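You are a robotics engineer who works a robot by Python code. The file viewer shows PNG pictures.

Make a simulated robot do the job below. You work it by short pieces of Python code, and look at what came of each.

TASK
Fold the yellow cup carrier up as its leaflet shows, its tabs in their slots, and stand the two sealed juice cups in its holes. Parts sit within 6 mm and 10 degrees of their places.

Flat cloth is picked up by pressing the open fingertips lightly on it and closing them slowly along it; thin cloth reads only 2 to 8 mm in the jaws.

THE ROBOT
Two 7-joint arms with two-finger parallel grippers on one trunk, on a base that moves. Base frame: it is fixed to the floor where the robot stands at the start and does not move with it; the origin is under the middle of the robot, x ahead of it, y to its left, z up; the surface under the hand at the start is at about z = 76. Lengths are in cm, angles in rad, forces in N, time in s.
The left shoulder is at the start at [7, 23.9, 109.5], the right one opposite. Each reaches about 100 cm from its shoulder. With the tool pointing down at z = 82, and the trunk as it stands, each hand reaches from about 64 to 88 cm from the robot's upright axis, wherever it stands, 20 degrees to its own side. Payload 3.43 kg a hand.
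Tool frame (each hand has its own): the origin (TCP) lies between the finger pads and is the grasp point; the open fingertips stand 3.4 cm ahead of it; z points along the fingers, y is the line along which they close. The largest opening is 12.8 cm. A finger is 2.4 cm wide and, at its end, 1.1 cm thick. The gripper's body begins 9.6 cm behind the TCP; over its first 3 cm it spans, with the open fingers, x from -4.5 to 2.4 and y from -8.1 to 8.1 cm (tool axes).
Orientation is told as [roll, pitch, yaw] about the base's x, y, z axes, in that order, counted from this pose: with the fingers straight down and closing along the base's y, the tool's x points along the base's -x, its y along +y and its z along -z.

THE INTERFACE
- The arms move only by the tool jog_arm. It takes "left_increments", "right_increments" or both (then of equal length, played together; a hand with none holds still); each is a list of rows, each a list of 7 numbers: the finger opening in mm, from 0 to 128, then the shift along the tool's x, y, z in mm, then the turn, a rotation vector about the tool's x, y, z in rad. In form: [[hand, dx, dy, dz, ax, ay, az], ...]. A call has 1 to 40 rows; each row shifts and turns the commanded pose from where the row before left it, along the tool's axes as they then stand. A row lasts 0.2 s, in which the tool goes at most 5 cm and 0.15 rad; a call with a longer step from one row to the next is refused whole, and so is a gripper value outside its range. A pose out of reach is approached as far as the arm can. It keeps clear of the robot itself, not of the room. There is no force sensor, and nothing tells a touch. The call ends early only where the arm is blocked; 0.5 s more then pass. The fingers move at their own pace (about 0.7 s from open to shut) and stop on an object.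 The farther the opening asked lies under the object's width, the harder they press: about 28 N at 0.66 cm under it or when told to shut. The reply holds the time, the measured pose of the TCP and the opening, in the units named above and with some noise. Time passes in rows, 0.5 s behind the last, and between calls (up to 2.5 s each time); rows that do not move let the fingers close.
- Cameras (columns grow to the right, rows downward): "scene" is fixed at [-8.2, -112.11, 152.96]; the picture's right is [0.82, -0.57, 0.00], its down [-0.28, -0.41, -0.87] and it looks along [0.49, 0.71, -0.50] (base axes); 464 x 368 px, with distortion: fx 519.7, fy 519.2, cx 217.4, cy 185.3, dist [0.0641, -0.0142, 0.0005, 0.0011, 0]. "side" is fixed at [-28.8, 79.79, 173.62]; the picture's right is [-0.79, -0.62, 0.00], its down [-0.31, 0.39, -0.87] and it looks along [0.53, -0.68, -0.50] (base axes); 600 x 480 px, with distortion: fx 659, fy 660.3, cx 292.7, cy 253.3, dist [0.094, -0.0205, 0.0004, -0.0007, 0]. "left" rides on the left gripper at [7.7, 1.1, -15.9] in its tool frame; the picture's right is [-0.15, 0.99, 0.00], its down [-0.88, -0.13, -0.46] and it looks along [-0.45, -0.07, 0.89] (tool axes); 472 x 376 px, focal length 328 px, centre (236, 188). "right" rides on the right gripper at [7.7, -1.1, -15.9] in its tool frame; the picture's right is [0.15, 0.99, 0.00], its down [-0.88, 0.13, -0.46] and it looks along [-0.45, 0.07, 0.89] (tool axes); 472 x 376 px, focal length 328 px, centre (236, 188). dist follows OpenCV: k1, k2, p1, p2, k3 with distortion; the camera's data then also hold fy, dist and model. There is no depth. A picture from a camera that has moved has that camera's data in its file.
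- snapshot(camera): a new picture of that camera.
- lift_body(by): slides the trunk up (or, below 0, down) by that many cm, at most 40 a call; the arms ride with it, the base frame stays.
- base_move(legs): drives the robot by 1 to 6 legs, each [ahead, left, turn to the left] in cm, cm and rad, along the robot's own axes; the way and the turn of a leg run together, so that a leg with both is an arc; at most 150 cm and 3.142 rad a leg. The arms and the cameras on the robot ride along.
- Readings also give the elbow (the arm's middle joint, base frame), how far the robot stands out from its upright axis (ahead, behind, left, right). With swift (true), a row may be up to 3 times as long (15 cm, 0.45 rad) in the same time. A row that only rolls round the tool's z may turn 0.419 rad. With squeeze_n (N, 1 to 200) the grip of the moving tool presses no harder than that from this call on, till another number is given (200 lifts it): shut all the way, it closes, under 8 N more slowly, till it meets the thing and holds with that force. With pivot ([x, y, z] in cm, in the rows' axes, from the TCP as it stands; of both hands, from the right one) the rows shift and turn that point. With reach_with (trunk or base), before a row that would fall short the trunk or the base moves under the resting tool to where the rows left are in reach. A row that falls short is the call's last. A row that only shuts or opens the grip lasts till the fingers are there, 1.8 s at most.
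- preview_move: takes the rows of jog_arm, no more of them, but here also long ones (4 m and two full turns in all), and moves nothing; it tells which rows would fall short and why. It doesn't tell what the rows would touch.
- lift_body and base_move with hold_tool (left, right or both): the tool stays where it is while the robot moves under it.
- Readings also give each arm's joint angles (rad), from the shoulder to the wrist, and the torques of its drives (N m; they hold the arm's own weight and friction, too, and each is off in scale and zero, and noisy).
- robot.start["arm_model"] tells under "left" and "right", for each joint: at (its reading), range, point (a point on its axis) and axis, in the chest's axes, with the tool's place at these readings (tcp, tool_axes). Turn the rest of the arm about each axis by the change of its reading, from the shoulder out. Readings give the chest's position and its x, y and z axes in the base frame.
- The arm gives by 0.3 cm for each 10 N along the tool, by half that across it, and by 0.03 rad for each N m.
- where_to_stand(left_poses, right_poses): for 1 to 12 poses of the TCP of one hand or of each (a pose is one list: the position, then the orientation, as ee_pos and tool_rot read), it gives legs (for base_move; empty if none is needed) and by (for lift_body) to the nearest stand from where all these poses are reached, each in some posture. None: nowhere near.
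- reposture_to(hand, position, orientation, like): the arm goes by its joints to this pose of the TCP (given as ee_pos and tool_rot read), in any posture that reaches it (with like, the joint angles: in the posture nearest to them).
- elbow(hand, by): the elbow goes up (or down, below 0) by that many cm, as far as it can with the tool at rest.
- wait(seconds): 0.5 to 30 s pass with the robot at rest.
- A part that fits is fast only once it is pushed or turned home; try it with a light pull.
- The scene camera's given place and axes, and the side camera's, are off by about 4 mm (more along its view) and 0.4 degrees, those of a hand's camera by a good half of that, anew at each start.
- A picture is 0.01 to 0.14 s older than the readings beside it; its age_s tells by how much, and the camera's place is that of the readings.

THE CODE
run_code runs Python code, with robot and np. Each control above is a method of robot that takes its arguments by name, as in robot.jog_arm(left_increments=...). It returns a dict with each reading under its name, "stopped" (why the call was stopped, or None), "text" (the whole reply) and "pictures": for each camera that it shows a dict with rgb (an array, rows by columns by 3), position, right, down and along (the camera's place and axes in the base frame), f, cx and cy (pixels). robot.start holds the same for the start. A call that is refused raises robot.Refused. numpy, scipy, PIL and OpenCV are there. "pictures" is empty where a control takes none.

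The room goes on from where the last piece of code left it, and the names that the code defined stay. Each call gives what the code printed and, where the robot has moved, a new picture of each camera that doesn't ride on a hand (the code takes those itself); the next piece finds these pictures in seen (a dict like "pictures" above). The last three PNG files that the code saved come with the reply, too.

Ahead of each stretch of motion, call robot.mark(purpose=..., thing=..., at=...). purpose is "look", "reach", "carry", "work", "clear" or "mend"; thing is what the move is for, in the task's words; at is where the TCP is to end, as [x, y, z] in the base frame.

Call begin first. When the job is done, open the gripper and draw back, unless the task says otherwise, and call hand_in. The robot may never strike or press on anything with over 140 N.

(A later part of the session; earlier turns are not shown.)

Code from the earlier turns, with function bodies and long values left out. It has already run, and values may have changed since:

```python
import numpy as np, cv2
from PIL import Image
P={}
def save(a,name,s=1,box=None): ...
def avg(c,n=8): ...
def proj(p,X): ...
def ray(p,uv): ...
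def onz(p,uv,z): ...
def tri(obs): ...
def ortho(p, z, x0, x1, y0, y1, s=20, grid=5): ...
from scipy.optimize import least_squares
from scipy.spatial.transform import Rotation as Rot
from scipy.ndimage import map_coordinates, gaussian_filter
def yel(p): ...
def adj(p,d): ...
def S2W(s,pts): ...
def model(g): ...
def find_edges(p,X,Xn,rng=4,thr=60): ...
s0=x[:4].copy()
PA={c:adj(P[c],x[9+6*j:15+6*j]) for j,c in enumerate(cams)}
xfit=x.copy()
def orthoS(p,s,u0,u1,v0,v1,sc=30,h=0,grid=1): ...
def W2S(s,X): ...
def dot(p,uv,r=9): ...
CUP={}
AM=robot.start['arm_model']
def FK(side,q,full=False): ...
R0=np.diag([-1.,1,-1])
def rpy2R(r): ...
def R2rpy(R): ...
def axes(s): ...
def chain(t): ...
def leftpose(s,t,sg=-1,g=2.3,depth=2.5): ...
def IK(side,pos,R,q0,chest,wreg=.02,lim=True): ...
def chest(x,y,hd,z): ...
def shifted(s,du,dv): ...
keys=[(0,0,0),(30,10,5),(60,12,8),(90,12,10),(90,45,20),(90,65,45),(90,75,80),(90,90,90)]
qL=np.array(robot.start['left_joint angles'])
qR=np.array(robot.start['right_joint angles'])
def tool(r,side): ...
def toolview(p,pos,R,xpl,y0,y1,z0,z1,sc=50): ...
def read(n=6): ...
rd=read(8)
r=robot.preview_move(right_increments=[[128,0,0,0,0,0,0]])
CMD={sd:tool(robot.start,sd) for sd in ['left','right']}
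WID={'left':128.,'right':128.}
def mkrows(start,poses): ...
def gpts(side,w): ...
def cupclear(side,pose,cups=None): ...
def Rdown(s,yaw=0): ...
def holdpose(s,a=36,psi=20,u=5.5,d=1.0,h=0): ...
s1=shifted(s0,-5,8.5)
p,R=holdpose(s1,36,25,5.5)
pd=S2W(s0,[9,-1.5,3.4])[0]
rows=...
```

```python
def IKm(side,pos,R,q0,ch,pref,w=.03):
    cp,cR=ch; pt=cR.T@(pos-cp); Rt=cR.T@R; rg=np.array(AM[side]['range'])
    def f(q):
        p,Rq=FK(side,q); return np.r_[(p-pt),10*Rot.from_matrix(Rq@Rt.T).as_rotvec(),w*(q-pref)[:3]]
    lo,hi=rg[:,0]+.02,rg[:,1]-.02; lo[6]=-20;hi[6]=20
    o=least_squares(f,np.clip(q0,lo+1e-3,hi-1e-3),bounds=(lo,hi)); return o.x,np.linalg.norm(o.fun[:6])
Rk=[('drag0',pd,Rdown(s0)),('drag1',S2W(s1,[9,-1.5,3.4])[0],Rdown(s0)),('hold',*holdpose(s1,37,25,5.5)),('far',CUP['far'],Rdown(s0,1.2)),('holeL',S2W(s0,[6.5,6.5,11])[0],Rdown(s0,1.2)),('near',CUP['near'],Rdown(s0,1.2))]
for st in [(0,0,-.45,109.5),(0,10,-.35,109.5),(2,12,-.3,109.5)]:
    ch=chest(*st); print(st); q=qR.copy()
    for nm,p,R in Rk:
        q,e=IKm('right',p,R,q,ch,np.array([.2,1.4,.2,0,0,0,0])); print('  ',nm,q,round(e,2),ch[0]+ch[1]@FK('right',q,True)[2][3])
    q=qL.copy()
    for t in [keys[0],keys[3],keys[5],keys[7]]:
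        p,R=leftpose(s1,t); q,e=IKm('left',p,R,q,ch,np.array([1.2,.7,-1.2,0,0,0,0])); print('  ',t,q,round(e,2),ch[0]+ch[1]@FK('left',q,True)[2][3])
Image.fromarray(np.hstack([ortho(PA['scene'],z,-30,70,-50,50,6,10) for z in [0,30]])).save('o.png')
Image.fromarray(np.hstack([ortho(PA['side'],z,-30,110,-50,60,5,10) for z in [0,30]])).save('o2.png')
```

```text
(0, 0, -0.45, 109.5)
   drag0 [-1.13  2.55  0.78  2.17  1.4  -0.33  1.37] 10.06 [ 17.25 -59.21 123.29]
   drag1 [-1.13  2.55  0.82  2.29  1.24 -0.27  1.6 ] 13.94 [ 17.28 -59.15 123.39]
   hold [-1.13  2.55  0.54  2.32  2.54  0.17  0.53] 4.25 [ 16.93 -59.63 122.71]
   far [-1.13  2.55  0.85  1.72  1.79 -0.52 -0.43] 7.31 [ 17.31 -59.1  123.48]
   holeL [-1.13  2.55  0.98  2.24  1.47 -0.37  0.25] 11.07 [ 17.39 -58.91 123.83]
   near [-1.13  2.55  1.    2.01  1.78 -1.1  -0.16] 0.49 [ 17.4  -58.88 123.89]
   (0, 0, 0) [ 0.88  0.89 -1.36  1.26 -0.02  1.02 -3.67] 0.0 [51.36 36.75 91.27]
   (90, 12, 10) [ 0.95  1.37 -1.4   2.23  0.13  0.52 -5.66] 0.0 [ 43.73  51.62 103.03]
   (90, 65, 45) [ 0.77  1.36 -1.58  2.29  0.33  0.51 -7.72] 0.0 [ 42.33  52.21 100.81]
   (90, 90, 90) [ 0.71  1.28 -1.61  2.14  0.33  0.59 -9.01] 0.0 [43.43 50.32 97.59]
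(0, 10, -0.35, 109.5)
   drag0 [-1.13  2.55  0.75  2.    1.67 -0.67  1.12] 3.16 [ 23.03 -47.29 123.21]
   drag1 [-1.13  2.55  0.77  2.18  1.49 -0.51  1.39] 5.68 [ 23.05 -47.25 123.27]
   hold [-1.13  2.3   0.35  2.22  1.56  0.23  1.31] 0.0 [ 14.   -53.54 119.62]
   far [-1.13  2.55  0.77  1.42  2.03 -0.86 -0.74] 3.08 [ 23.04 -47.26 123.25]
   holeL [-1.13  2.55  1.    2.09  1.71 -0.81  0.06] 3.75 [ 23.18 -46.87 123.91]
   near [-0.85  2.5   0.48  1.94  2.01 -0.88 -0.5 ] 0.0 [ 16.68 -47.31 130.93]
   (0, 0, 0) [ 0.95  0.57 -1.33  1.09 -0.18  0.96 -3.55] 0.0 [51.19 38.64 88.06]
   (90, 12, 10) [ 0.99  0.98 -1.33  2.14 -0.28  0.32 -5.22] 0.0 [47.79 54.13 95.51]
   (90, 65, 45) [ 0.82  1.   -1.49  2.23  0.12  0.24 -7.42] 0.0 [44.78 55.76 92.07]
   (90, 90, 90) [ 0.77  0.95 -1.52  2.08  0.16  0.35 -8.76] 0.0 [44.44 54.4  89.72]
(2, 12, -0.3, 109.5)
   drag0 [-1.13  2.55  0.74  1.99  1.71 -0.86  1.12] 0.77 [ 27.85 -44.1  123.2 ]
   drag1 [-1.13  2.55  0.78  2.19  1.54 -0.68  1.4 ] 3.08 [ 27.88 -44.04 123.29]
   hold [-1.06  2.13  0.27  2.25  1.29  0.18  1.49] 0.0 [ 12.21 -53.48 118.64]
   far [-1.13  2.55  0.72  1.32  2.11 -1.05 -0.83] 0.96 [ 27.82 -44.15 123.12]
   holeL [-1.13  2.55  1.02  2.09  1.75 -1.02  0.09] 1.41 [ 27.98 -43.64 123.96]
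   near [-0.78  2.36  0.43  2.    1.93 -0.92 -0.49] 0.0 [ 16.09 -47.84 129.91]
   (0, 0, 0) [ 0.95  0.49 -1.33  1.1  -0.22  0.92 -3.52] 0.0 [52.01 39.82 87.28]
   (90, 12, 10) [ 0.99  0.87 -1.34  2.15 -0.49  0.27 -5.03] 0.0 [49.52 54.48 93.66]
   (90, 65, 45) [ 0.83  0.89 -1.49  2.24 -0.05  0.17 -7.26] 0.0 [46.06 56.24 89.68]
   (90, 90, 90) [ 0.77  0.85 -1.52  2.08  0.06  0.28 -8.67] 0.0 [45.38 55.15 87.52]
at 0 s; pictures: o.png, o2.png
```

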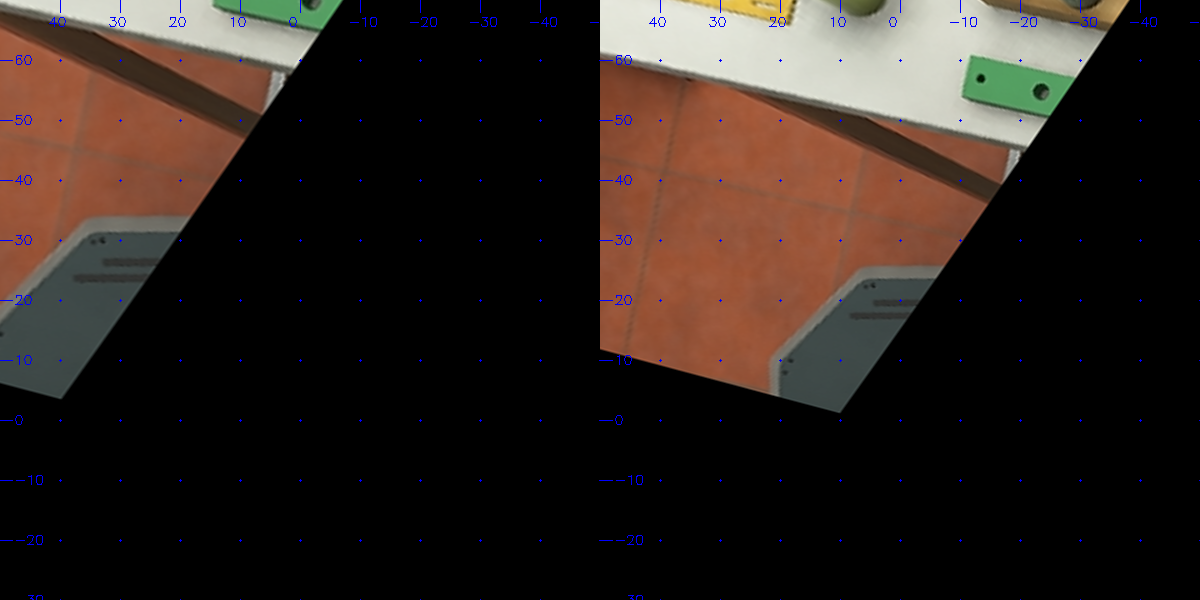

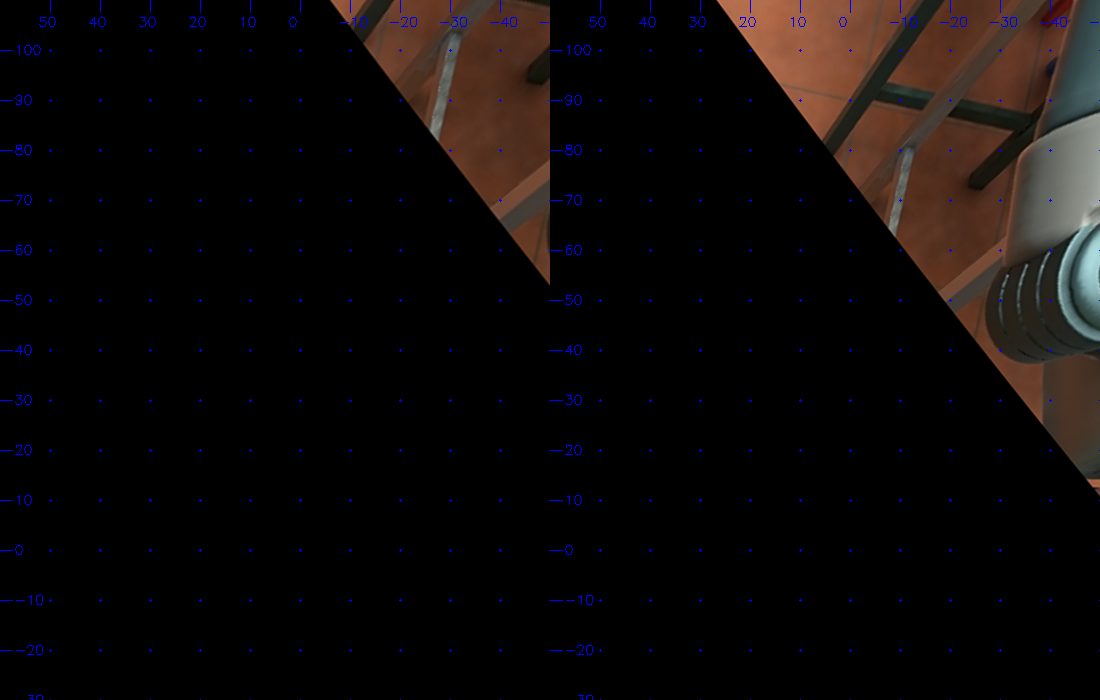

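```python
for st in [(0,0,-.35,109.5),(-2,3,-.35,109.5)]:
    ch=chest(*st); print(st)
    for pref in [[.5,1.0,-.5],[1.2,1.1,-1.2]]:
      q=np.array([.5,1.0,-.5,1.9,1.5,-1.2,.5])
      for nm,p,R in Rk:
        q,e=IKm('right',p,R,q,ch,np.r_[pref,0,0,0,0]); print('  ',nm,q,round(e,2),ch[0]+ch[1]@FK('right',q,True)[2][3])
    for pref in [[.6,.3,-.5],[.8,.6,-.9]]:
      q=qL.copy()
      for t in [keys[0],keys[3],keys[5],keys[7]]:
        p,R=leftpose(s1,t); q,e=IKm('left',p,R,q,ch,np.r_[pref,0,0,0,0]); print('  ',t,q,round(e,2),ch[0]+ch[1]@FK('left',q,True)[2][3])
f=lambda p,R: [float(a) for a in np.r_[p,R2rpy(R)]]
print(robot.where_to_stand(left_poses=[f(*leftpose(s1,t)) for t in keys],right_poses=[f(p,R) for _,p,R in Rk])['text'])
```

```text
(0, 0, -0.35, 109.5)
   drag0 [ 1.05  0.34 -1.07  1.88  1.17 -1.99  1.21] 0.0 [ 29.06 -48.25  90.65]
   drag1 [ 1.08  0.19 -1.18  1.95  1.19 -1.99  1.45] 0.0 [ 32.51 -42.84  90.59]
   hold [ 0.41  0.79 -0.68  2.36  1.12 -1.06  1.4 ] 0.0 [  2.75 -57.11  81.69]
   far [ 1.24  0.36 -0.88  1.28  1.07 -1.99 -0.63] 0.0 [ 31.07 -50.39  98.32]
   holeL [ 1.25  0.19 -1.16  1.89  1.37 -1.99  0.27] 0.0 [ 35.11 -43.8   97.69]
   near [ 1.15  0.7  -0.98  2.07  1.43 -1.99 -0.08] 0.0 [ 19.94 -59.88  97.32]
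   drag0 [ 1.23  0.41 -1.31  1.88  1.31 -1.78  1.29] 0.0 [ 29.93 -51.18  97.  ]
   drag1 [ 1.22  0.24 -1.35  1.95  1.3  -1.81  1.52] 0.0 [ 33.72 -45.12  95.83]
   hold [ 0.96  0.99 -1.4   2.36  0.97 -0.64  1.72] 0.0 [  7.15 -64.28  95.21]
   far [ 1.4   0.45 -1.21  1.28  1.34 -1.79 -0.55] 0.0 [ 30.2  -53.17 103.92]
   holeL [ 1.35  0.23 -1.28  1.89  1.44 -1.86  0.29] 0.0 [ 35.32 -45.36 101.54]
   near [ 1.3   0.76 -1.19  2.07  1.49 -1.83 -0.06] 0.0 [ 19.33 -61.58 102.23]
   (0, 0, 0) [ 0.56  0.5  -0.42  1.17 -0.95  1.31 -3.14] 0.0 [42.96 30.52 78.61]
   (90, 12, 10) [ 0.18  0.72 -0.14  2.17 -1.08  1.   -4.46] 0.0 [33.06 43.11 77.96]
   (90, 65, 45) [-0.12  0.84 -0.24  2.25 -0.98  0.82 -6.37] 0.0 [25.53 49.78 80.15]
   (90, 90, 90) [-0.06  0.88 -0.43  2.1  -0.83  0.78 -7.86] 0.0 [27.15 50.04 81.05]
   (0, 0, 0) [ 0.72  0.67 -0.91  1.17 -0.5   1.12 -3.36] 0.0 [46.61 34.93 84.47]
   (90, 12, 10) [ 0.61  1.16 -0.91  2.17 -0.4   0.56 -5.12] 0.0 [40.06 51.81 94.73]
   (90, 65, 45) [ 0.44  1.22 -1.1   2.25 -0.18  0.48 -7.16] 0.0 [36.73 53.97 94.22]
   (90, 90, 90) [ 0.4   1.14 -1.13  2.1  -0.19  0.56 -8.47] 0.0 [36.63 52.36 90.97]
(-2, 3, -0.35, 109.5)
   drag0 [ 1.05  0.36 -1.02  1.81  1.14 -1.99  1.1 ] 0.0 [ 26.52 -45.99  90.72]
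   drag1 [ 1.07  0.23 -1.13  1.9   1.18 -1.99  1.35] 0.0 [ 29.69 -41.35  90.63]
   hold [ 0.43  0.81 -0.65  2.28  1.22 -1.04  1.3 ] 0.0 [  0.82 -55.03  82.79]
   far [ 1.24  0.32 -0.79  1.13  0.96 -1.99 -0.77] 0.0 [ 30.16 -46.07  98.61]
   holeL [ 1.25  0.23 -1.13  1.84  1.35 -1.99  0.16] 0.0 [ 32.29 -42.34  97.75]
   near [ 1.15  0.72 -0.95  1.98  1.39 -1.99 -0.2 ] 0.0 [ 17.48 -57.19  97.42]
   drag0 [ 1.24  0.44 -1.29  1.81  1.31 -1.76  1.19] 0.0 [ 27.23 -49.21  97.5 ]
   drag1 [ 1.23  0.29 -1.33  1.9   1.3  -1.8   1.42] 0.0 [ 30.82 -43.92  96.34]
   hold [ 0.98  1.02 -1.38  2.28  1.16 -0.6   1.54] 0.0 [  4.42 -61.8   96.25]
   far [ 1.41  0.42 -1.21  1.13  1.31 -1.77 -0.67] 0.0 [ 29.03 -49.35 104.57]
   holeL [ 1.36  0.27 -1.27  1.84  1.43 -1.85  0.19] 0.0 [ 32.4  -43.99 101.76]
   near [ 1.31  0.78 -1.19  1.98  1.48 -1.82 -0.17] 0.0 [ 16.76 -58.95 102.47]
   (0, 0, 0) [ 0.63  0.43 -0.44  1.05 -0.97  1.32 -3.17] 0.0 [42.85 30.09 79.44]
   (90, 12, 10) [ 0.28  0.68 -0.23  2.11 -1.12  0.98 -4.45] 0.0 [33.7  43.66 77.92]
   (90, 65, 45) [ 0.    0.79 -0.33  2.2  -1.04  0.81 -6.3 ] 0.0 [26.21 49.98 78.6 ]
   (90, 90, 90) [ 0.01  0.78 -0.42  2.05 -0.95  0.82 -7.73] 0.0 [26.13 49.4  78.07]
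   (0, 0, 0) [ 0.77  0.59 -0.91  1.05 -0.54  1.15 -3.36] 0.0 [46.05 34.13 84.4 ]
   (90, 12, 10) [ 0.64  1.06 -0.88  2.11 -0.54  0.57 -4.97] 0.0 [39.9  51.78 92.06]
   (90, 65, 45) [ 0.47  1.12 -1.06  2.2  -0.33  0.46 -6.98] 0.0 [36.12 54.55 91.39]
   (90, 90, 90) [ 0.43  1.05 -1.09  2.05 -0.3   0.55 -8.33] 0.0 [35.8  52.97 88.55]
code12:13: UserWarning: Gimbal lock detected. Setting third angle to zero since it is not possible to uniquely determine all angles.
  print(robot.where_to_stand(left_poses=[f(*leftpose(s1,t)) for t in keys],right_poses=[f(p,R) for _,p,R in Rk])['text'])
legs: [[7.5, 7.5, 0.0], [0.0, 0.0, -0.262]]
by: 0.0
at 0 s; pictures: scene, side
```

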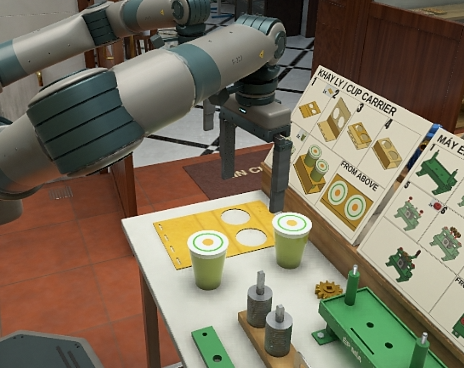

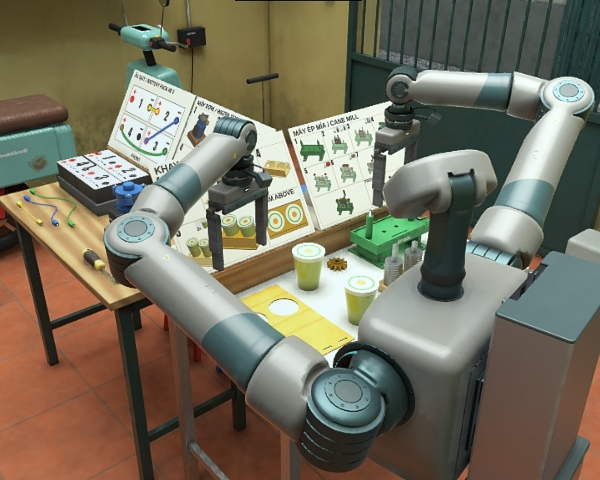

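```python
def show(r,sides=('left','right')):
    global LAST; LAST=r
    print('t',r['time'],'stopped',r['stopped'],'chest',r['chest position'],'base',r['robot x, y, heading'])
    for sd in sides:
        p,R=tool(r,sd); cp,cR=CMD[sd]
        print(sd,p,'err(u,v,z)',np.array(axes(s0))@(p-cp),'rot',np.round(np.array(axes(s0))@Rot.from_matrix(R@cR.T).as_rotvec()*1000),'w',r[sd+'_width'],'q',np.array(r[sd+'_joint angles']),'tau',np.array(r[sd+'_joint torques']))
robot.mark(purpose='reach',thing='yellow cup carrier',at=[52,-20.5,105.4])
r=robot.base_move(legs=[[-0.5,4,-0.26]])
CMD={sd:tool(r,sd) for sd in CMD}; show(r); print(r['text'])
VIEWS={'left':[(P['left'],tool(robot.start,'left'),'s0')],'right':[(P['right'],tool(robot.start,'right'),'s0')]}
def snap(c,n=3):
    p=avg(c,n)
    if c in('left','right'): p['cx']=235.5;p['cy']=187.5
    return p
pl=snap('left'); pr=snap('right')
VIEWS['left'].append((pl,tool(r,'left'),'s0')); VIEWS['right'].append((pr,tool(r,'right'),'s0'))
Image.fromarray(np.hstack([pl['rgb'],pr['rgb']])).save('h.png')
Image.fromarray(orthoS(adj(pl,xfit[21:27]),s0,-9,36,-13,17,22)).save('o.png')
```

```text
t 1.4 stopped None chest [0.33, 3.66, 109.45] base [-0.23, 4.15, -0.261]
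left [ 51.71 -20.56 105.35] err(u,v,z) [0. 0. 0.] rot [0. 0. 0.] w 12.79 q [ 1.81  0.02 -1.36  1.41 -1.36  1.82 -1.7 ] tau [28.18  6.87 13.64 -4.02  0.03 -0.27  0.36]
right [ 27.89 -56.19 108.71] err(u,v,z) [0. 0. 0.] rot [0. 0. 0.] w 12.78 q [ 0.01  2.08  0.2   1.92  2.11 -1.58  0.4 ] tau [10.21 21.6   7.22 -1.93  0.11 -0.06 -0.04]
time: 1.4
left_ee_pos: [51.71, -20.56, 105.35]
left_tool_rot: [0.002, 0.002, -0.261]
left_width: 12.79
left_joint angles: [1.813, 0.021, -1.361, 1.412, -1.361, 1.817, -1.698]
left_joint torques: [28.18, 6.87, 13.64, -4.02, 0.03, -0.27, 0.36]
left_elbow: [52.36, 12.59, 120.45]
right_ee_pos: [27.89, -56.19, 108.71]
right_tool_rot: [0.004, 0.001, -0.263]
right_width: 12.78
right_joint angles: [0.01, 2.075, 0.197, 1.918, 2.114, -1.576, 0.396]
right_joint torques: [10.21, 21.6, 7.22, -1.93, 0.11, -0.06, -0.04]
right_elbow: [-5.96, -57.74, 130.77]
trunk travel left (down, up): [-57.5, 36.5]
robot x, y, heading: [-0.23, 4.15, -0.261]
stands out: [60.7, 29.9, 30.1, 69.9]
chest position: [0.33, 3.66, 109.45]
chest axes: [[0.9661, -0.2583, -0.0038], [0.2583, 0.9661, 0.0024], [0.003, -0.0033, 1.0]]
at 1 s; pictures: scene, side, h.png, o.png
```

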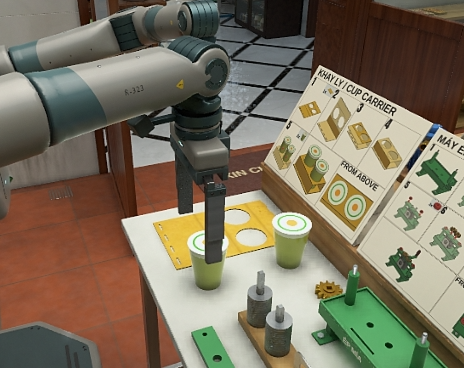

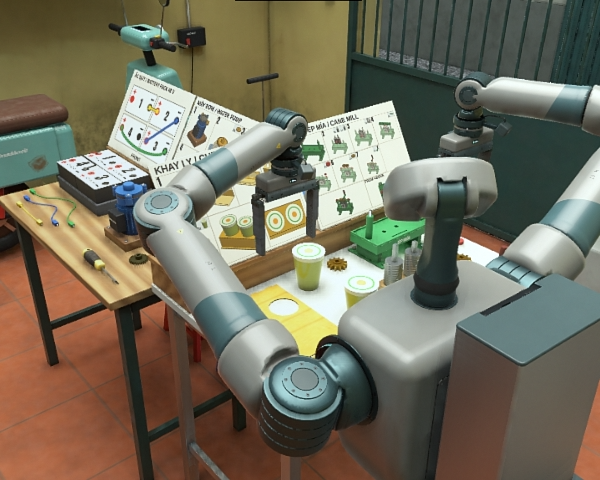

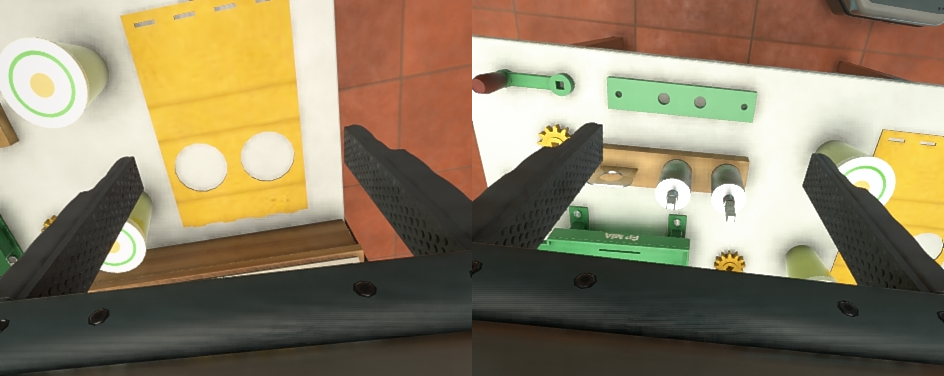

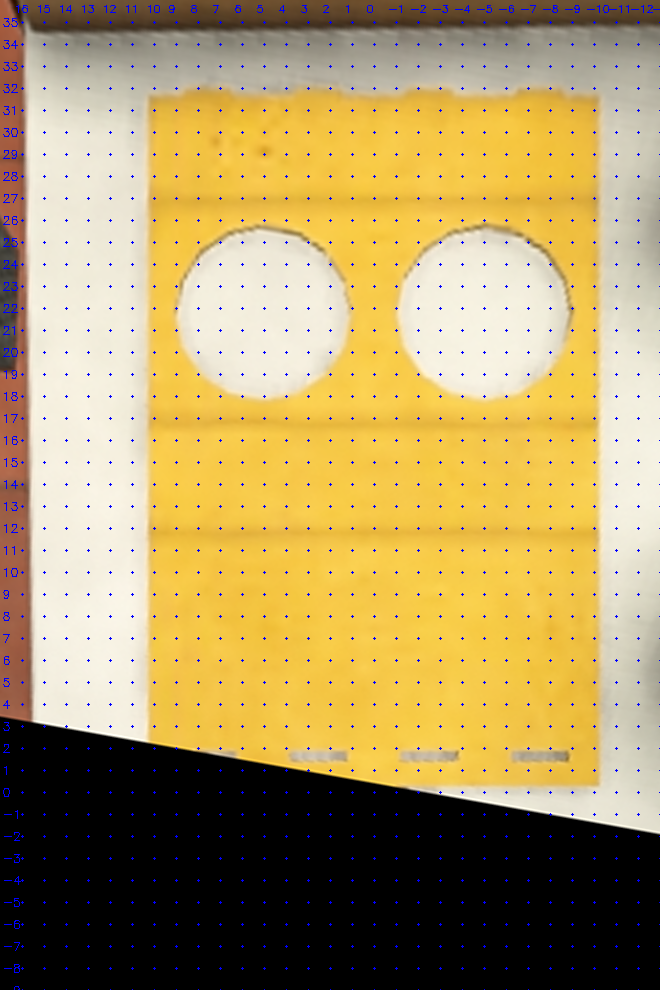

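```python
def lin(a,b,n,ease=True):
    # a,b = (p,R,w)
    t=np.arange(1,n+1)/n
    if ease: t=.6*(3*t**2-2*t**3)+.4*t
    rv=Rot.from_matrix(b[1]@a[1].T).as_rotvec()
    return [(a[0]+(b[0]-a[0])*k,Rot.from_rotvec(rv*k).as_matrix()@a[1],a[2]+(b[2]-a[2])*k) for k in t]
def cur(sd): return (CMD[sd][0],CMD[sd][1],WID[sd])
def go(left=None,right=None,**kw):
    T={k:list(v) for k,v in [('left',left),('right',right)] if v}
    n=max(len(v) for v in T.values())
    for v in T.values(): v+= [v[-1]]*(n-len(v))
    r=robot.jog_arm(**{k+'_increments':mkrows(CMD[k],v) for k,v in T.items()},**kw)
    for k,v in T.items(): CMD[k]=(v[-1][0].copy(),v[-1][1].copy()); WID[k]=v[-1][2]
    if r['stopped']: print('STOPPED',r['text'])
    show(r,tuple(T)); return r
def prev(sd,poses,start=None): return robot.preview_move(**{sd+'_increments':mkrows(start or CMD[sd],poses)})['text']
tg=(S2W(s0,[14.2,-1.5,3.4+1.5])[0],Rdown(s0),110)
path=lin(cur('left'),tg,9)
print(prev('left',path+[(S2W(s0,[14.2,-1.5,3.2])[0],Rdown(s0),110),(S2W(s1,[14.2,-1.5,3.2])[0],Rdown(s0),110)]))
print(np.min([cupclear('left',p) for p in path],0))
robot.mark(purpose='reach',thing='yellow cup carrier',at=[float(a) for a in S2W(s0,[14.2,-1.5,3.3])[0]])
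r=go(left=path)
pl=snap('left'); VIEWS['left'].append((pl,tool(r,'left'),'s0'))
save(pl['rgb'],'h.png',2)
Image.fromarray(orthoS(adj(pl,xfit[21:27]),s0,3,30,-13,17,30)).save('o.png')
```

```text
every row is in reach
[6.26 6.63 1.77]
t 4.5 stopped None chest [0.22, 3.66, 109.33] base [-0.24, 4.15, -0.259]
left [ 53.73 -25.15  81.28] err(u,v,z) [-0.19 -0.16  0.28] rot [ 4.  2. -4.] w 10.96 q [ 1.53 -0.05 -1.63  1.33 -1.6   1.5  -1.73] tau [30.46  4.08 14.59 -3.65 -0.11 -0.06  0.3 ]
at 5 s; pictures: scene, side, h.png, o.png
```

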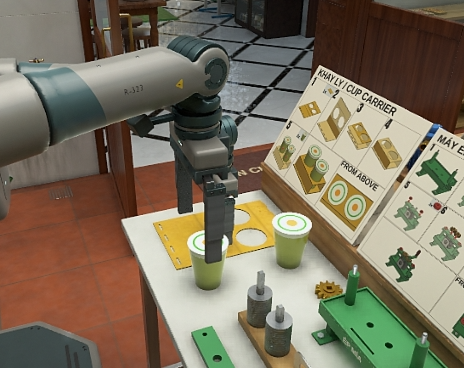

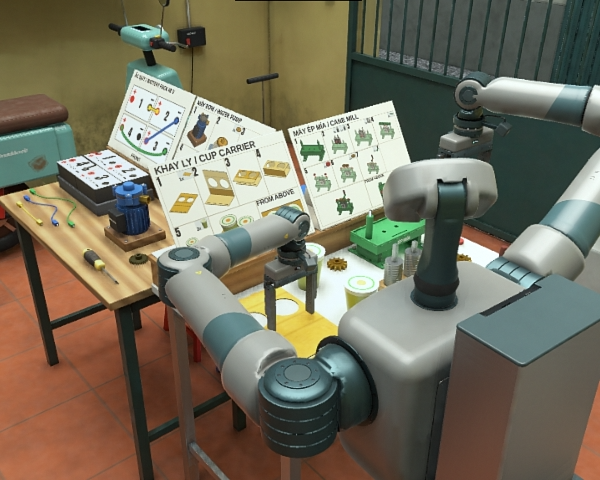

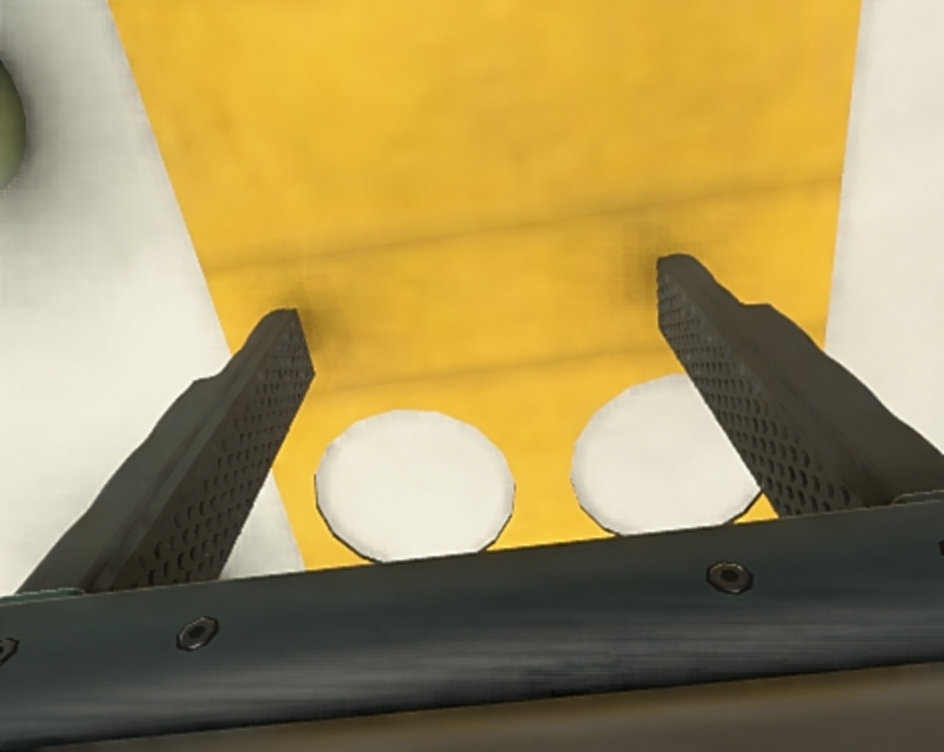

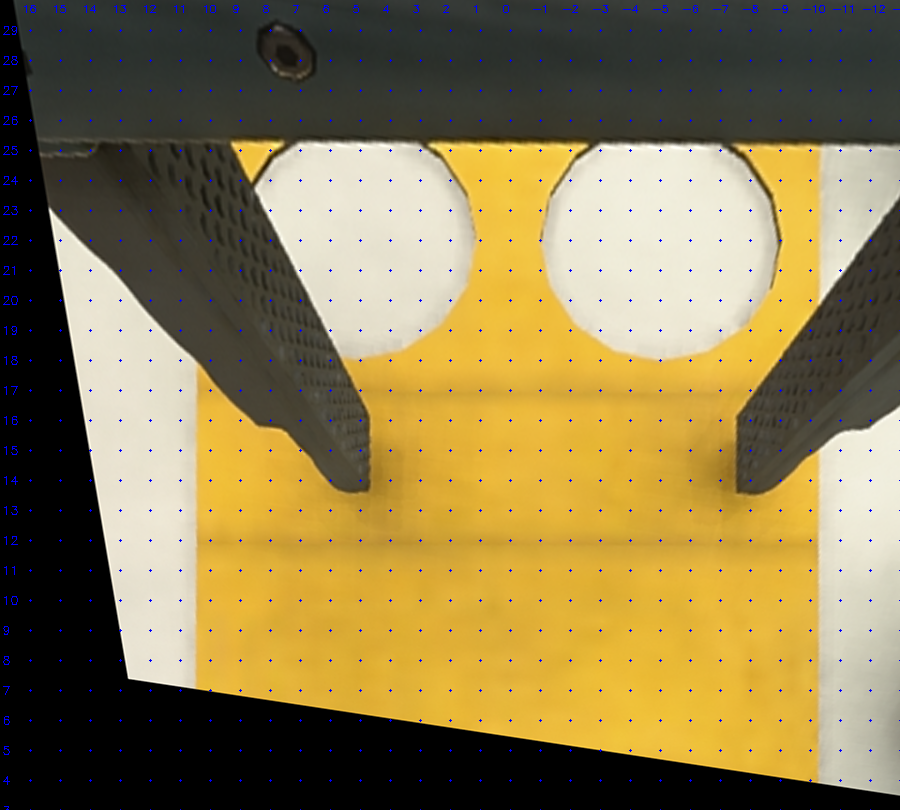

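```python
MN={}
for c in ['left','right']:
    pos,R=tool(robot.start,c); p=P[c]
    ms=[]
    for pp,(pos,R),_ in VIEWS[c][:2]:
        ms.append(np.r_[R.T@(pp['position']-pos),Rot.from_matrix(R.T@np.c_[pp['right'],pp['down'],pp['along']]).as_rotvec()])
    print(c,np.round(ms,4).tolist()); m=np.mean(ms,0); MN[c]=(m[:3],Rot.from_rotvec(m[3:]).as_matrix())
def cam2tool(p,c):
    Rc=Rot.from_matrix(np.c_[p['right'],p['down'],p['along']]).as_matrix(); R=Rc@MN[c][1].T
    return p['position']-R@MN[c][0],R
for i in range(3):
    p=robot.snapshot(camera='left')['pictures']['left']; t=cam2tool(p,'left'); print(t[0],R2rpy(t[1])*1000)
print(cam2tool(pl,'left')[0], LAST['left_ee_pos'])
def mkcam(p,c,tp,m):
    pos,R=tp; Rc=R@Rot.from_rotvec(m[3:]).as_matrix()@MN[c][1]
    q=dict(p); q['position']=pos+R@(MN[c][0]+m[:3]); q['right'],q['down'],q['along']=Rc.T; return q
def finger_model(w):
    pts=[];nr=[]
    for sg in [1,-1]:
        y=sg*w/2
        for x in np.arange(-.9,.91,.15): pts.append([x,y,3.4]); nr.append([0,-sg,1])
        for z in np.arange(3,-4,-.4): pts.append([-1.2,y,z]); nr.append([-1,0,0])
        for d in [.12,.18,.24,.3]: pts.append([1.2,y+sg*d,3.4]); nr.append([1,0,0])
    return np.array(pts),np.array(nr,float)
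def dark_edges(p,X,Xn,rng=5):
    Y=p['rgb'][...,0].astype(float); a=proj(p,X); b=proj(p,Xn); n=b-a; n/=np.linalg.norm(n,axis=1)[:,None]
    # make the search normal square to the edge
    t=np.arange(-rng,rng+.01,.1); out=[]
    for i in range(len(a)):
        j=i+1 if i+1<len(a) and np.allclose((Xn-X)[i],(Xn-X)[i+1]) else i-1
        d=a[j]-a[i]; d/=np.linalg.norm(d); m=np.array([-d[1],d[0]]); m*=np.sign(m@n[i])
        q=a[i]+t[:,None]*m; y=map_coordinates(Y,[q[:,1],q[:,0]],order=1)
        lo=y[:8].mean(); hi=y[-8:].mean()
        if lo>95 or hi-lo<60 or y[-12:].std()>10: continue
        out.append((i,q[np.argmax(y>(hi+lo)/2)],m))
    return out
I3=(np.zeros(3),np.eye(3))
def calib(c,views,widths,x0,nit=(7,5,4,3)):
    # x: mount6, sheet before (4), sheet after shift (2), per view pose noise 6
    x=x0.copy()
    pts,nr=model(xfit[4:9])
    def parts(x,j):
        p,tp,_=views[j]; tp=cam2tool(p,c); d=x[12+6*j:18+6*j]
        tp=(tp[0]+d[:3],Rot.from_rotvec(d[3:]).as_matrix()@tp[1])
        s=x[6:10].copy()
        if j>0: s[:2]+=x[10:12]
        return mkcam(p,c,tp,x[:6]),mkcam(p,c,I3,x[:6]),s
    for rng in nit:
        E=[]
        for j in range(len(views)):
            cw,ct,s=parts(x,j); fp,fn=finger_model(widths[j])
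            E.append((find_edges(cw,S2W(s,pts),S2W(s,pts+.1*nr),rng),dark_edges(ct,fp,fp+.1*fn,rng),fp))
        def res(x):
            r=[]
            for j in range(len(views)):
                cw,ct,s=parts(x,j); a=proj(cw,S2W(s,pts)); b=proj(ct,E[j][2])
                r+=[((a[i]-q)@n)/.8 for i,q,n in E[j][0]]+[((b[i]-q)@n)/.8 for i,q,n in E[j][1]]
            return np.r_[r,x[:6]/np.r_[[.25]*3,[.004]*3],x[10:12]/.4,x[12:]/np.tile([.05]*3+[.001]*3,len(views))]
        o=least_squares(res,x,loss='soft_l1'); x=o.x
    print(c,[(len(e[0]),len(e[1])) for e in E],'cost',o.cost); print('mount',x[:3],x[3:6]*1000,'sheet',np.round(x[6:10],4).tolist(),'odo',x[10:12]); print(x[12:].reshape(-1,6)*[1,1,1,1000,1000,1000])
    return x
xl=calib('left',VIEWS['left'],[12.8,12.8,10.97],np.r_[np.zeros(6),s0,.25,0,np.zeros(18)])
xr=calib('right',VIEWS['right'],[12.8,12.8],np.r_[np.zeros(6),s0,.25,0,np.zeros(12)])
```

```text
left [[7.7708, 1.1437, -15.9334, -0.3494, -0.4048, 1.6835], [7.7746, 1.0796, -16.0324, -0.3504, -0.4047, 1.6816]]
right [[7.846, -1.3021, -15.9661, -0.3871, -0.3378, 1.3951], [7.5936, -1.1783, -16.0973, -0.3873, -0.3355, 1.3926]]
[ 53.91 -24.98  81.23] [   1.19   -1.14 -233.7 ]
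[ 53.91 -24.98  81.23] [   1.19   -1.14 -233.7 ]
[ 53.91 -24.98  81.23] [   1.19   -1.14 -233.7 ]
[ 53.91 -24.98  81.23] [53.73, -25.15, 81.28]
left [(190, 66), (223, 67), (103, 70)] cost 36.65543241021197
mount [-0.25 -0.15  0.54] [ 3.32  3.04 -0.84] sheet [40.5533, -20.4744, -0.2302, 75.7531] odo [ 0.26 -0.04]
[[ 0.   -0.    0.03 -0.27 -0.2  -0.27]
 [ 0.04  0.02  0.03  0.23 -0.66 -0.31]
 [-0.05 -0.02 -0.2  -0.45 -0.03  0.86]]
right [(117, 41), (43, 66)] cost 16.04620266585513
mount [-0.3   0.3   0.43] [-0.4   1.7   9.74] sheet [40.7379, -20.2101, -0.2378, 75.5011] odo [ 0.25 -0.02]
[[ 0.   -0.   -0.   -0.23 -0.19  0.01]
 [-0.    0.    0.    0.   -0.03  0.  ]]
at 5 s; pictures: none, as the robot has not moved
```

```python
MN['left']=(np.array([7.72,1.11,-15.92]),MN['left'][1]); MN['right']=(np.array([7.72,-1.11,-15.92]),MN['right'][1])
def meanpose(a,b): return ((a[0]+b[0])/2,Rot.from_matrix([a[1],b[1]]).mean().as_matrix())
VL=[('left',*VIEWS['left'][0][:2],12.8,0),('left',*VIEWS['left'][1][:2],12.8,1),('left',*VIEWS['left'][2][:2],10.97,1),('right',*VIEWS['right'][0][:2],12.8,0),('right',*VIEWS['right'][1][:2],12.8,1)]
x=np.r_[xl[:6],xr[:6],s0,.25,0,0,1,np.zeros(6*len(VL))]
pts0,nr0=model(xfit[4:9])
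def parts(x,j):
    c,p,tp,w,after=VL[j]; tp=meanpose(tp,cam2tool(p,c)); d=x[20+6*j:26+6*j]; m=x[:6] if c=='left' else x[6:12]
    tp=(tp[0]+d[:3],Rot.from_rotvec(d[3:]).as_matrix()@tp[1]); s=x[12:16].copy()
    if after: s[:3]+=x[16:19]
    return mkcam(p,c,tp,m),mkcam(p,c,I3,m),s
for rng in (8,5,4,3):
    E=[]
    for j in range(len(VL)):
        cw,ct,s=parts(x,j); fp,fn=finger_model(VL[j][3]); pts=pts0*x[19]
        E.append((find_edges(cw,S2W(s,pts),S2W(s,pts+.1*nr0),rng),dark_edges(ct,fp,fp+.1*fn,rng),fp))
    def res(x):
        r=[]
        for j in range(len(VL)):
            cw,ct,s=parts(x,j); a=proj(cw,S2W(s,pts0*x[19])); b=proj(ct,E[j][2])
            r+=[((a[i]-q)@n)/.8 for i,q,n in E[j][0]]+[((b[i]-q)@n)/1.5 for i,q,n in E[j][1]]
        return np.r_[r,x[:12]/np.tile(np.r_[[.25]*3,[.004]*3],2),x[16:19]/[.4,.4,.004],x[20:]/np.tile([.07]*3+[.0012]*3,len(VL))]
    o=least_squares(res,x); x=o.x
sd_=np.sqrt(np.diag(np.linalg.inv(o.jac.T@o.jac)))
print('cost',o.cost,[(len(e[0]),len(e[1])) for e in E])
K6=np.array([1,1,1,1000,1000,1000])
print(x[:6]*K6,sd_[:6]*K6,'\n',x[6:12]*K6,sd_[6:12]*K6); print(np.round(x[12:20],4).tolist(),np.round(sd_[12:20],4).tolist()); print(x[20:].reshape(-1,6)*K6)
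xj=x.copy()
ims=[]
for j in [2,3]:
    cw,ct,s=parts(x,j); im=cv2.resize(VL[j][1]['rgb'],None,fx=3,fy=3,interpolation=cv2.INTER_CUBIC)
    for q in np.r_[proj(ct,E[j][2]),proj(cw,S2W(s,pts0*x[19]))]: cv2.circle(im,tuple(int(round(a*3+1)) for a in q),1,(255,0,0),-1)
    ims.append(im[250:900])
Image.fromarray(np.vstack(ims)).save('o.png')
```

```text
cost 31.140018721558626 [(190, 65), (223, 68), (103, 70), (117, 41), (43, 64)]
[-0.16 -0.11  0.5   4.55  1.17  0.61] [0.03 0.04 0.03 1.48 1.63 1.61] 
 [-0.25  0.08  0.35 -2.72 -1.77  5.57] [0.03 0.03 0.05 1.53 1.92 1.54]
[40.662, -20.4335, -0.2314, 76.0854, 0.12, -0.1125, -0.0008, 0.9931] [0.077, 0.0688, 0.002, 0.0893, 0.0789, 0.0778, 0.0017, 0.0019]
[[ 0.02 -0.01 -0.   -0.11 -0.26 -0.18]
 [-0.01 -0.01  0.04 -0.09 -0.04 -0.6 ]
 [-0.03  0.01 -0.05 -0.39 -0.21  0.55]
 [-0.02  0.01  0.01 -0.33 -0.14  0.35]
 [ 0.03  0.01  0.01  0.08 -0.4  -0.16]]
at 5 s; pictures: o.png
```

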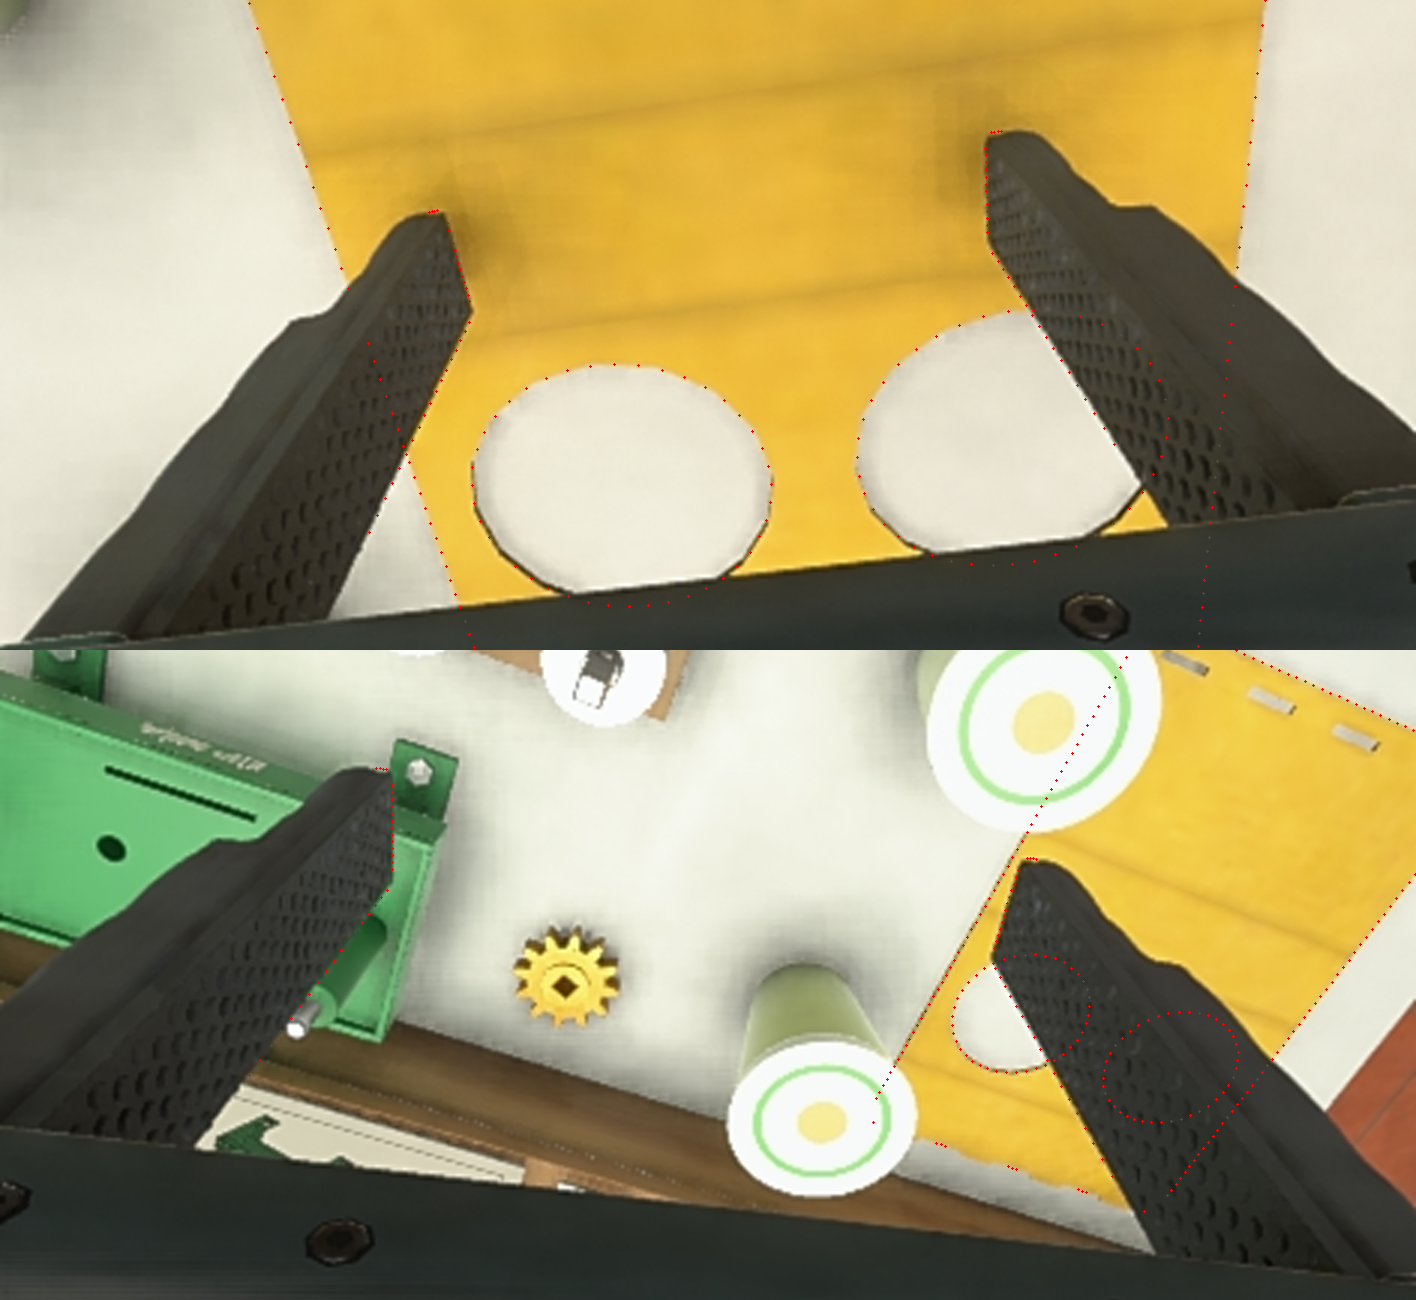

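```python
MOUNT={'left':xj[:6].copy(),'right':xj[6:12].copy()}
sA=xj[12:16].copy(); sA[:3]+=xj[16:19]; SC=xj[19]
HW=10.23*SC; C1,L1,L2,L3=11.55*SC,4.87*SC,10.18*SC,4.73*SC
def handcam(c,r=None,n=3):
    p=snap(c,n); tp=cam2tool(p,c)
    if r is not None: tp=meanpose(tp,tool(r,c))
    q=mkcam(p,c,tp,MOUNT[c]); q['tp']=tp; return q
def jac(side,q):
    p0,Rr=FK(side,q); J=np.zeros((6,7))
    for i in range(7):
        d=np.array(q,float); d[i]+=1e-5; p,R=FK(side,d); J[:3,i]=(p-p0)/1e-3; J[3:,i]=Rot.from_matrix(R@Rr.T).as_rotvec()/1e-5
    return J
r0=LAST
p,R=CMD['left']; tg=(np.r_[p[:2],76.09+3.4-.3],R,110)
robot.mark(purpose='reach',thing='yellow cup carrier',at=[float(a) for a in tg[0]])
r=go(left=lin(cur('left'),tg,4))
J=jac('left',r['left_joint angles']); dt=np.array(r['left_joint torques'])-r0['left_joint torques']
print(dt,J[2],np.linalg.lstsq(J[:3].T,dt,rcond=None)[0])
pl=handcam('left',r); print(pl['tp'][0]); save(pl['rgb'],'h.png',2); pl_a=pl
```

```text
t 5.6 stopped None chest [0.17, 3.69, 109.35] base [-0.24, 4.15, -0.259]
left [ 53.58 -24.95  79.66] err(u,v,z) [-0.38 -0.    0.47] rot [ 2.  2. -4.] w 10.93 q [ 1.51 -0.05 -1.65  1.32 -1.61  1.48 -1.73] tau [26.91  2.33 11.04 -3.24 -0.18 -0.45  0.39]
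[-3.55 -1.75 -3.55  0.41 -0.07 -0.39  0.09] [ 0.52 -0.02  0.35  0.01 -0.   -0.    0.  ] [-0.37 -2.15 -8.14]
[ 53.66 -24.9   79.72]
at 6 s; pictures: scene, side, h.png
```

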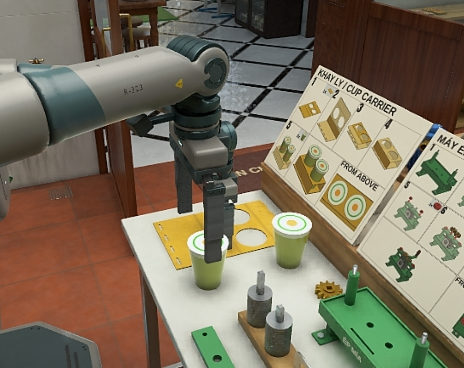

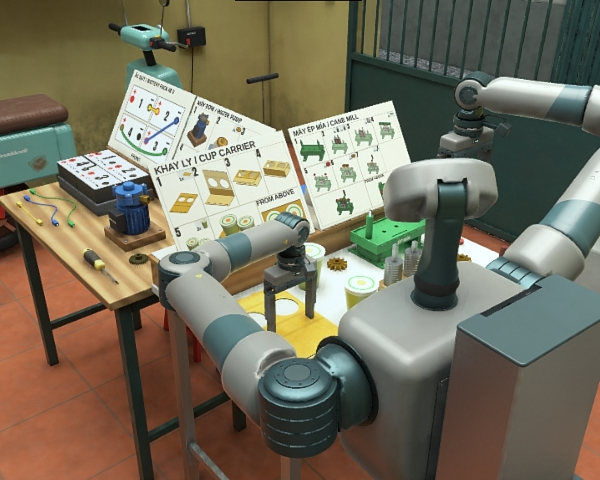

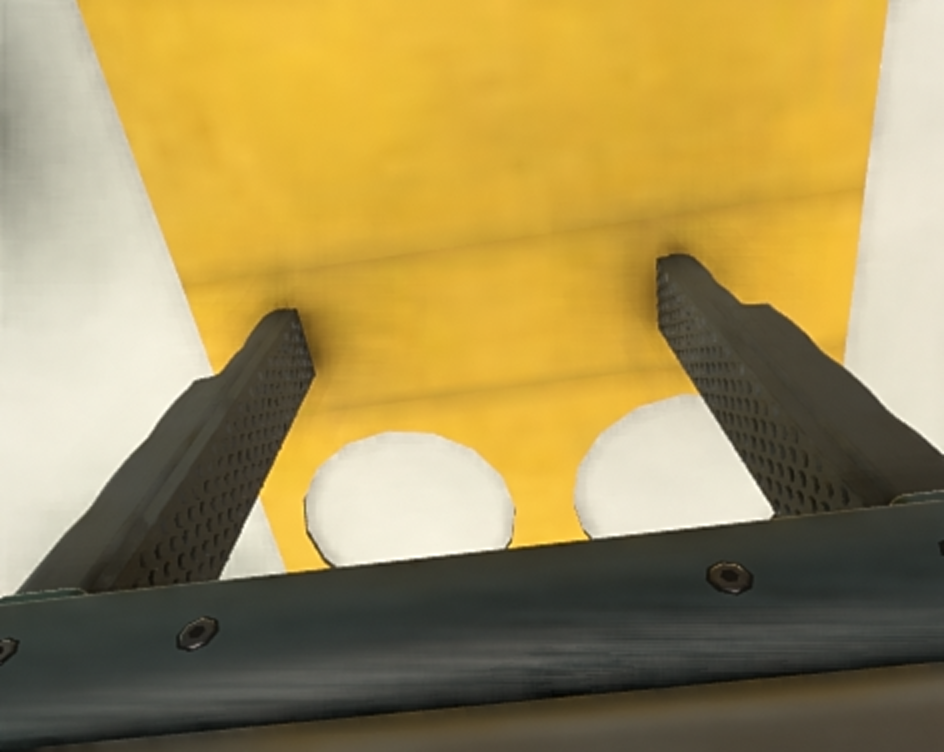

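```python
U,V,Z=axes(sA)
p,R=CMD['left']; tg=(p-4.9*U+8.6*V,R,110)
robot.mark(purpose='work',thing='yellow cup carrier',at=[float(a) for a in tg[0]])
r=go(left=lin(cur('left'),tg,12))
pl=handcam('left',r); print(pl['tp'][0]); save(pl['rgb'],'h.png',2); pl_b=pl
def fitsheet(cams,s,rngs=(10,6,4,3),free=(0,1,2,3),sel=None):
    s=s.copy(); pts=pts0*SC; nr=nr0
    if sel is not None: k=sel(pts); pts=pts[k]; nr=nr[k]
    free=list(free)
    for rng in rngs:
        E=[find_edges(c,S2W(s,pts),S2W(s,pts+.1*nr),rng) for c in cams]
        def res(y):
            t=s.copy(); t[free]=y; out=[]
            for c,e in zip(cams,E):
                a=proj(c,S2W(t,pts)); out+=[(a[i]-q)@n for i,q,n in e]
            return np.array(out)
        o=least_squares(res,s[free],loss='soft_l1'); s[free]=o.x
    print('n',[len(e) for e in E],'rms',np.sqrt(np.mean(o.fun**2)).round(2),np.round(s,4).tolist()); return s
sa=fitsheet([pl_a],sA); sb=fitsheet([pl],shifted(sa,-4.9,8.6))
print(W2S(sa,np.r_[sb[:2],sb[3]]))
Image.fromarray(orthoS(pl,sb,3,30,-13,17,30)).save('o.png')
```

```text
t 8.4 stopped None chest [0.17, 3.71, 109.34] base [-0.24, 4.15, -0.259]
left [ 50.94 -15.55  79.71] err(u,v,z) [-0.21 -0.06  0.52] rot [ 2. -0. -4.] w 10.93 q [ 1.52  0.17 -1.66  1.71 -1.64  1.48 -1.57] tau [24.69  4.49  9.38 -2.15  0.24  0.28  0.39]
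[ 50.92 -15.42  79.76]
n [89] rms 0.23 [40.6556, -20.502, -0.2316, 76.0164]
n [19] rms 0.36 [39.2041, -13.0425, -0.3057, 75.9636]
[[-3.12  6.93 -0.05]]
at 8 s; pictures: scene, side, h.png, o.png
```

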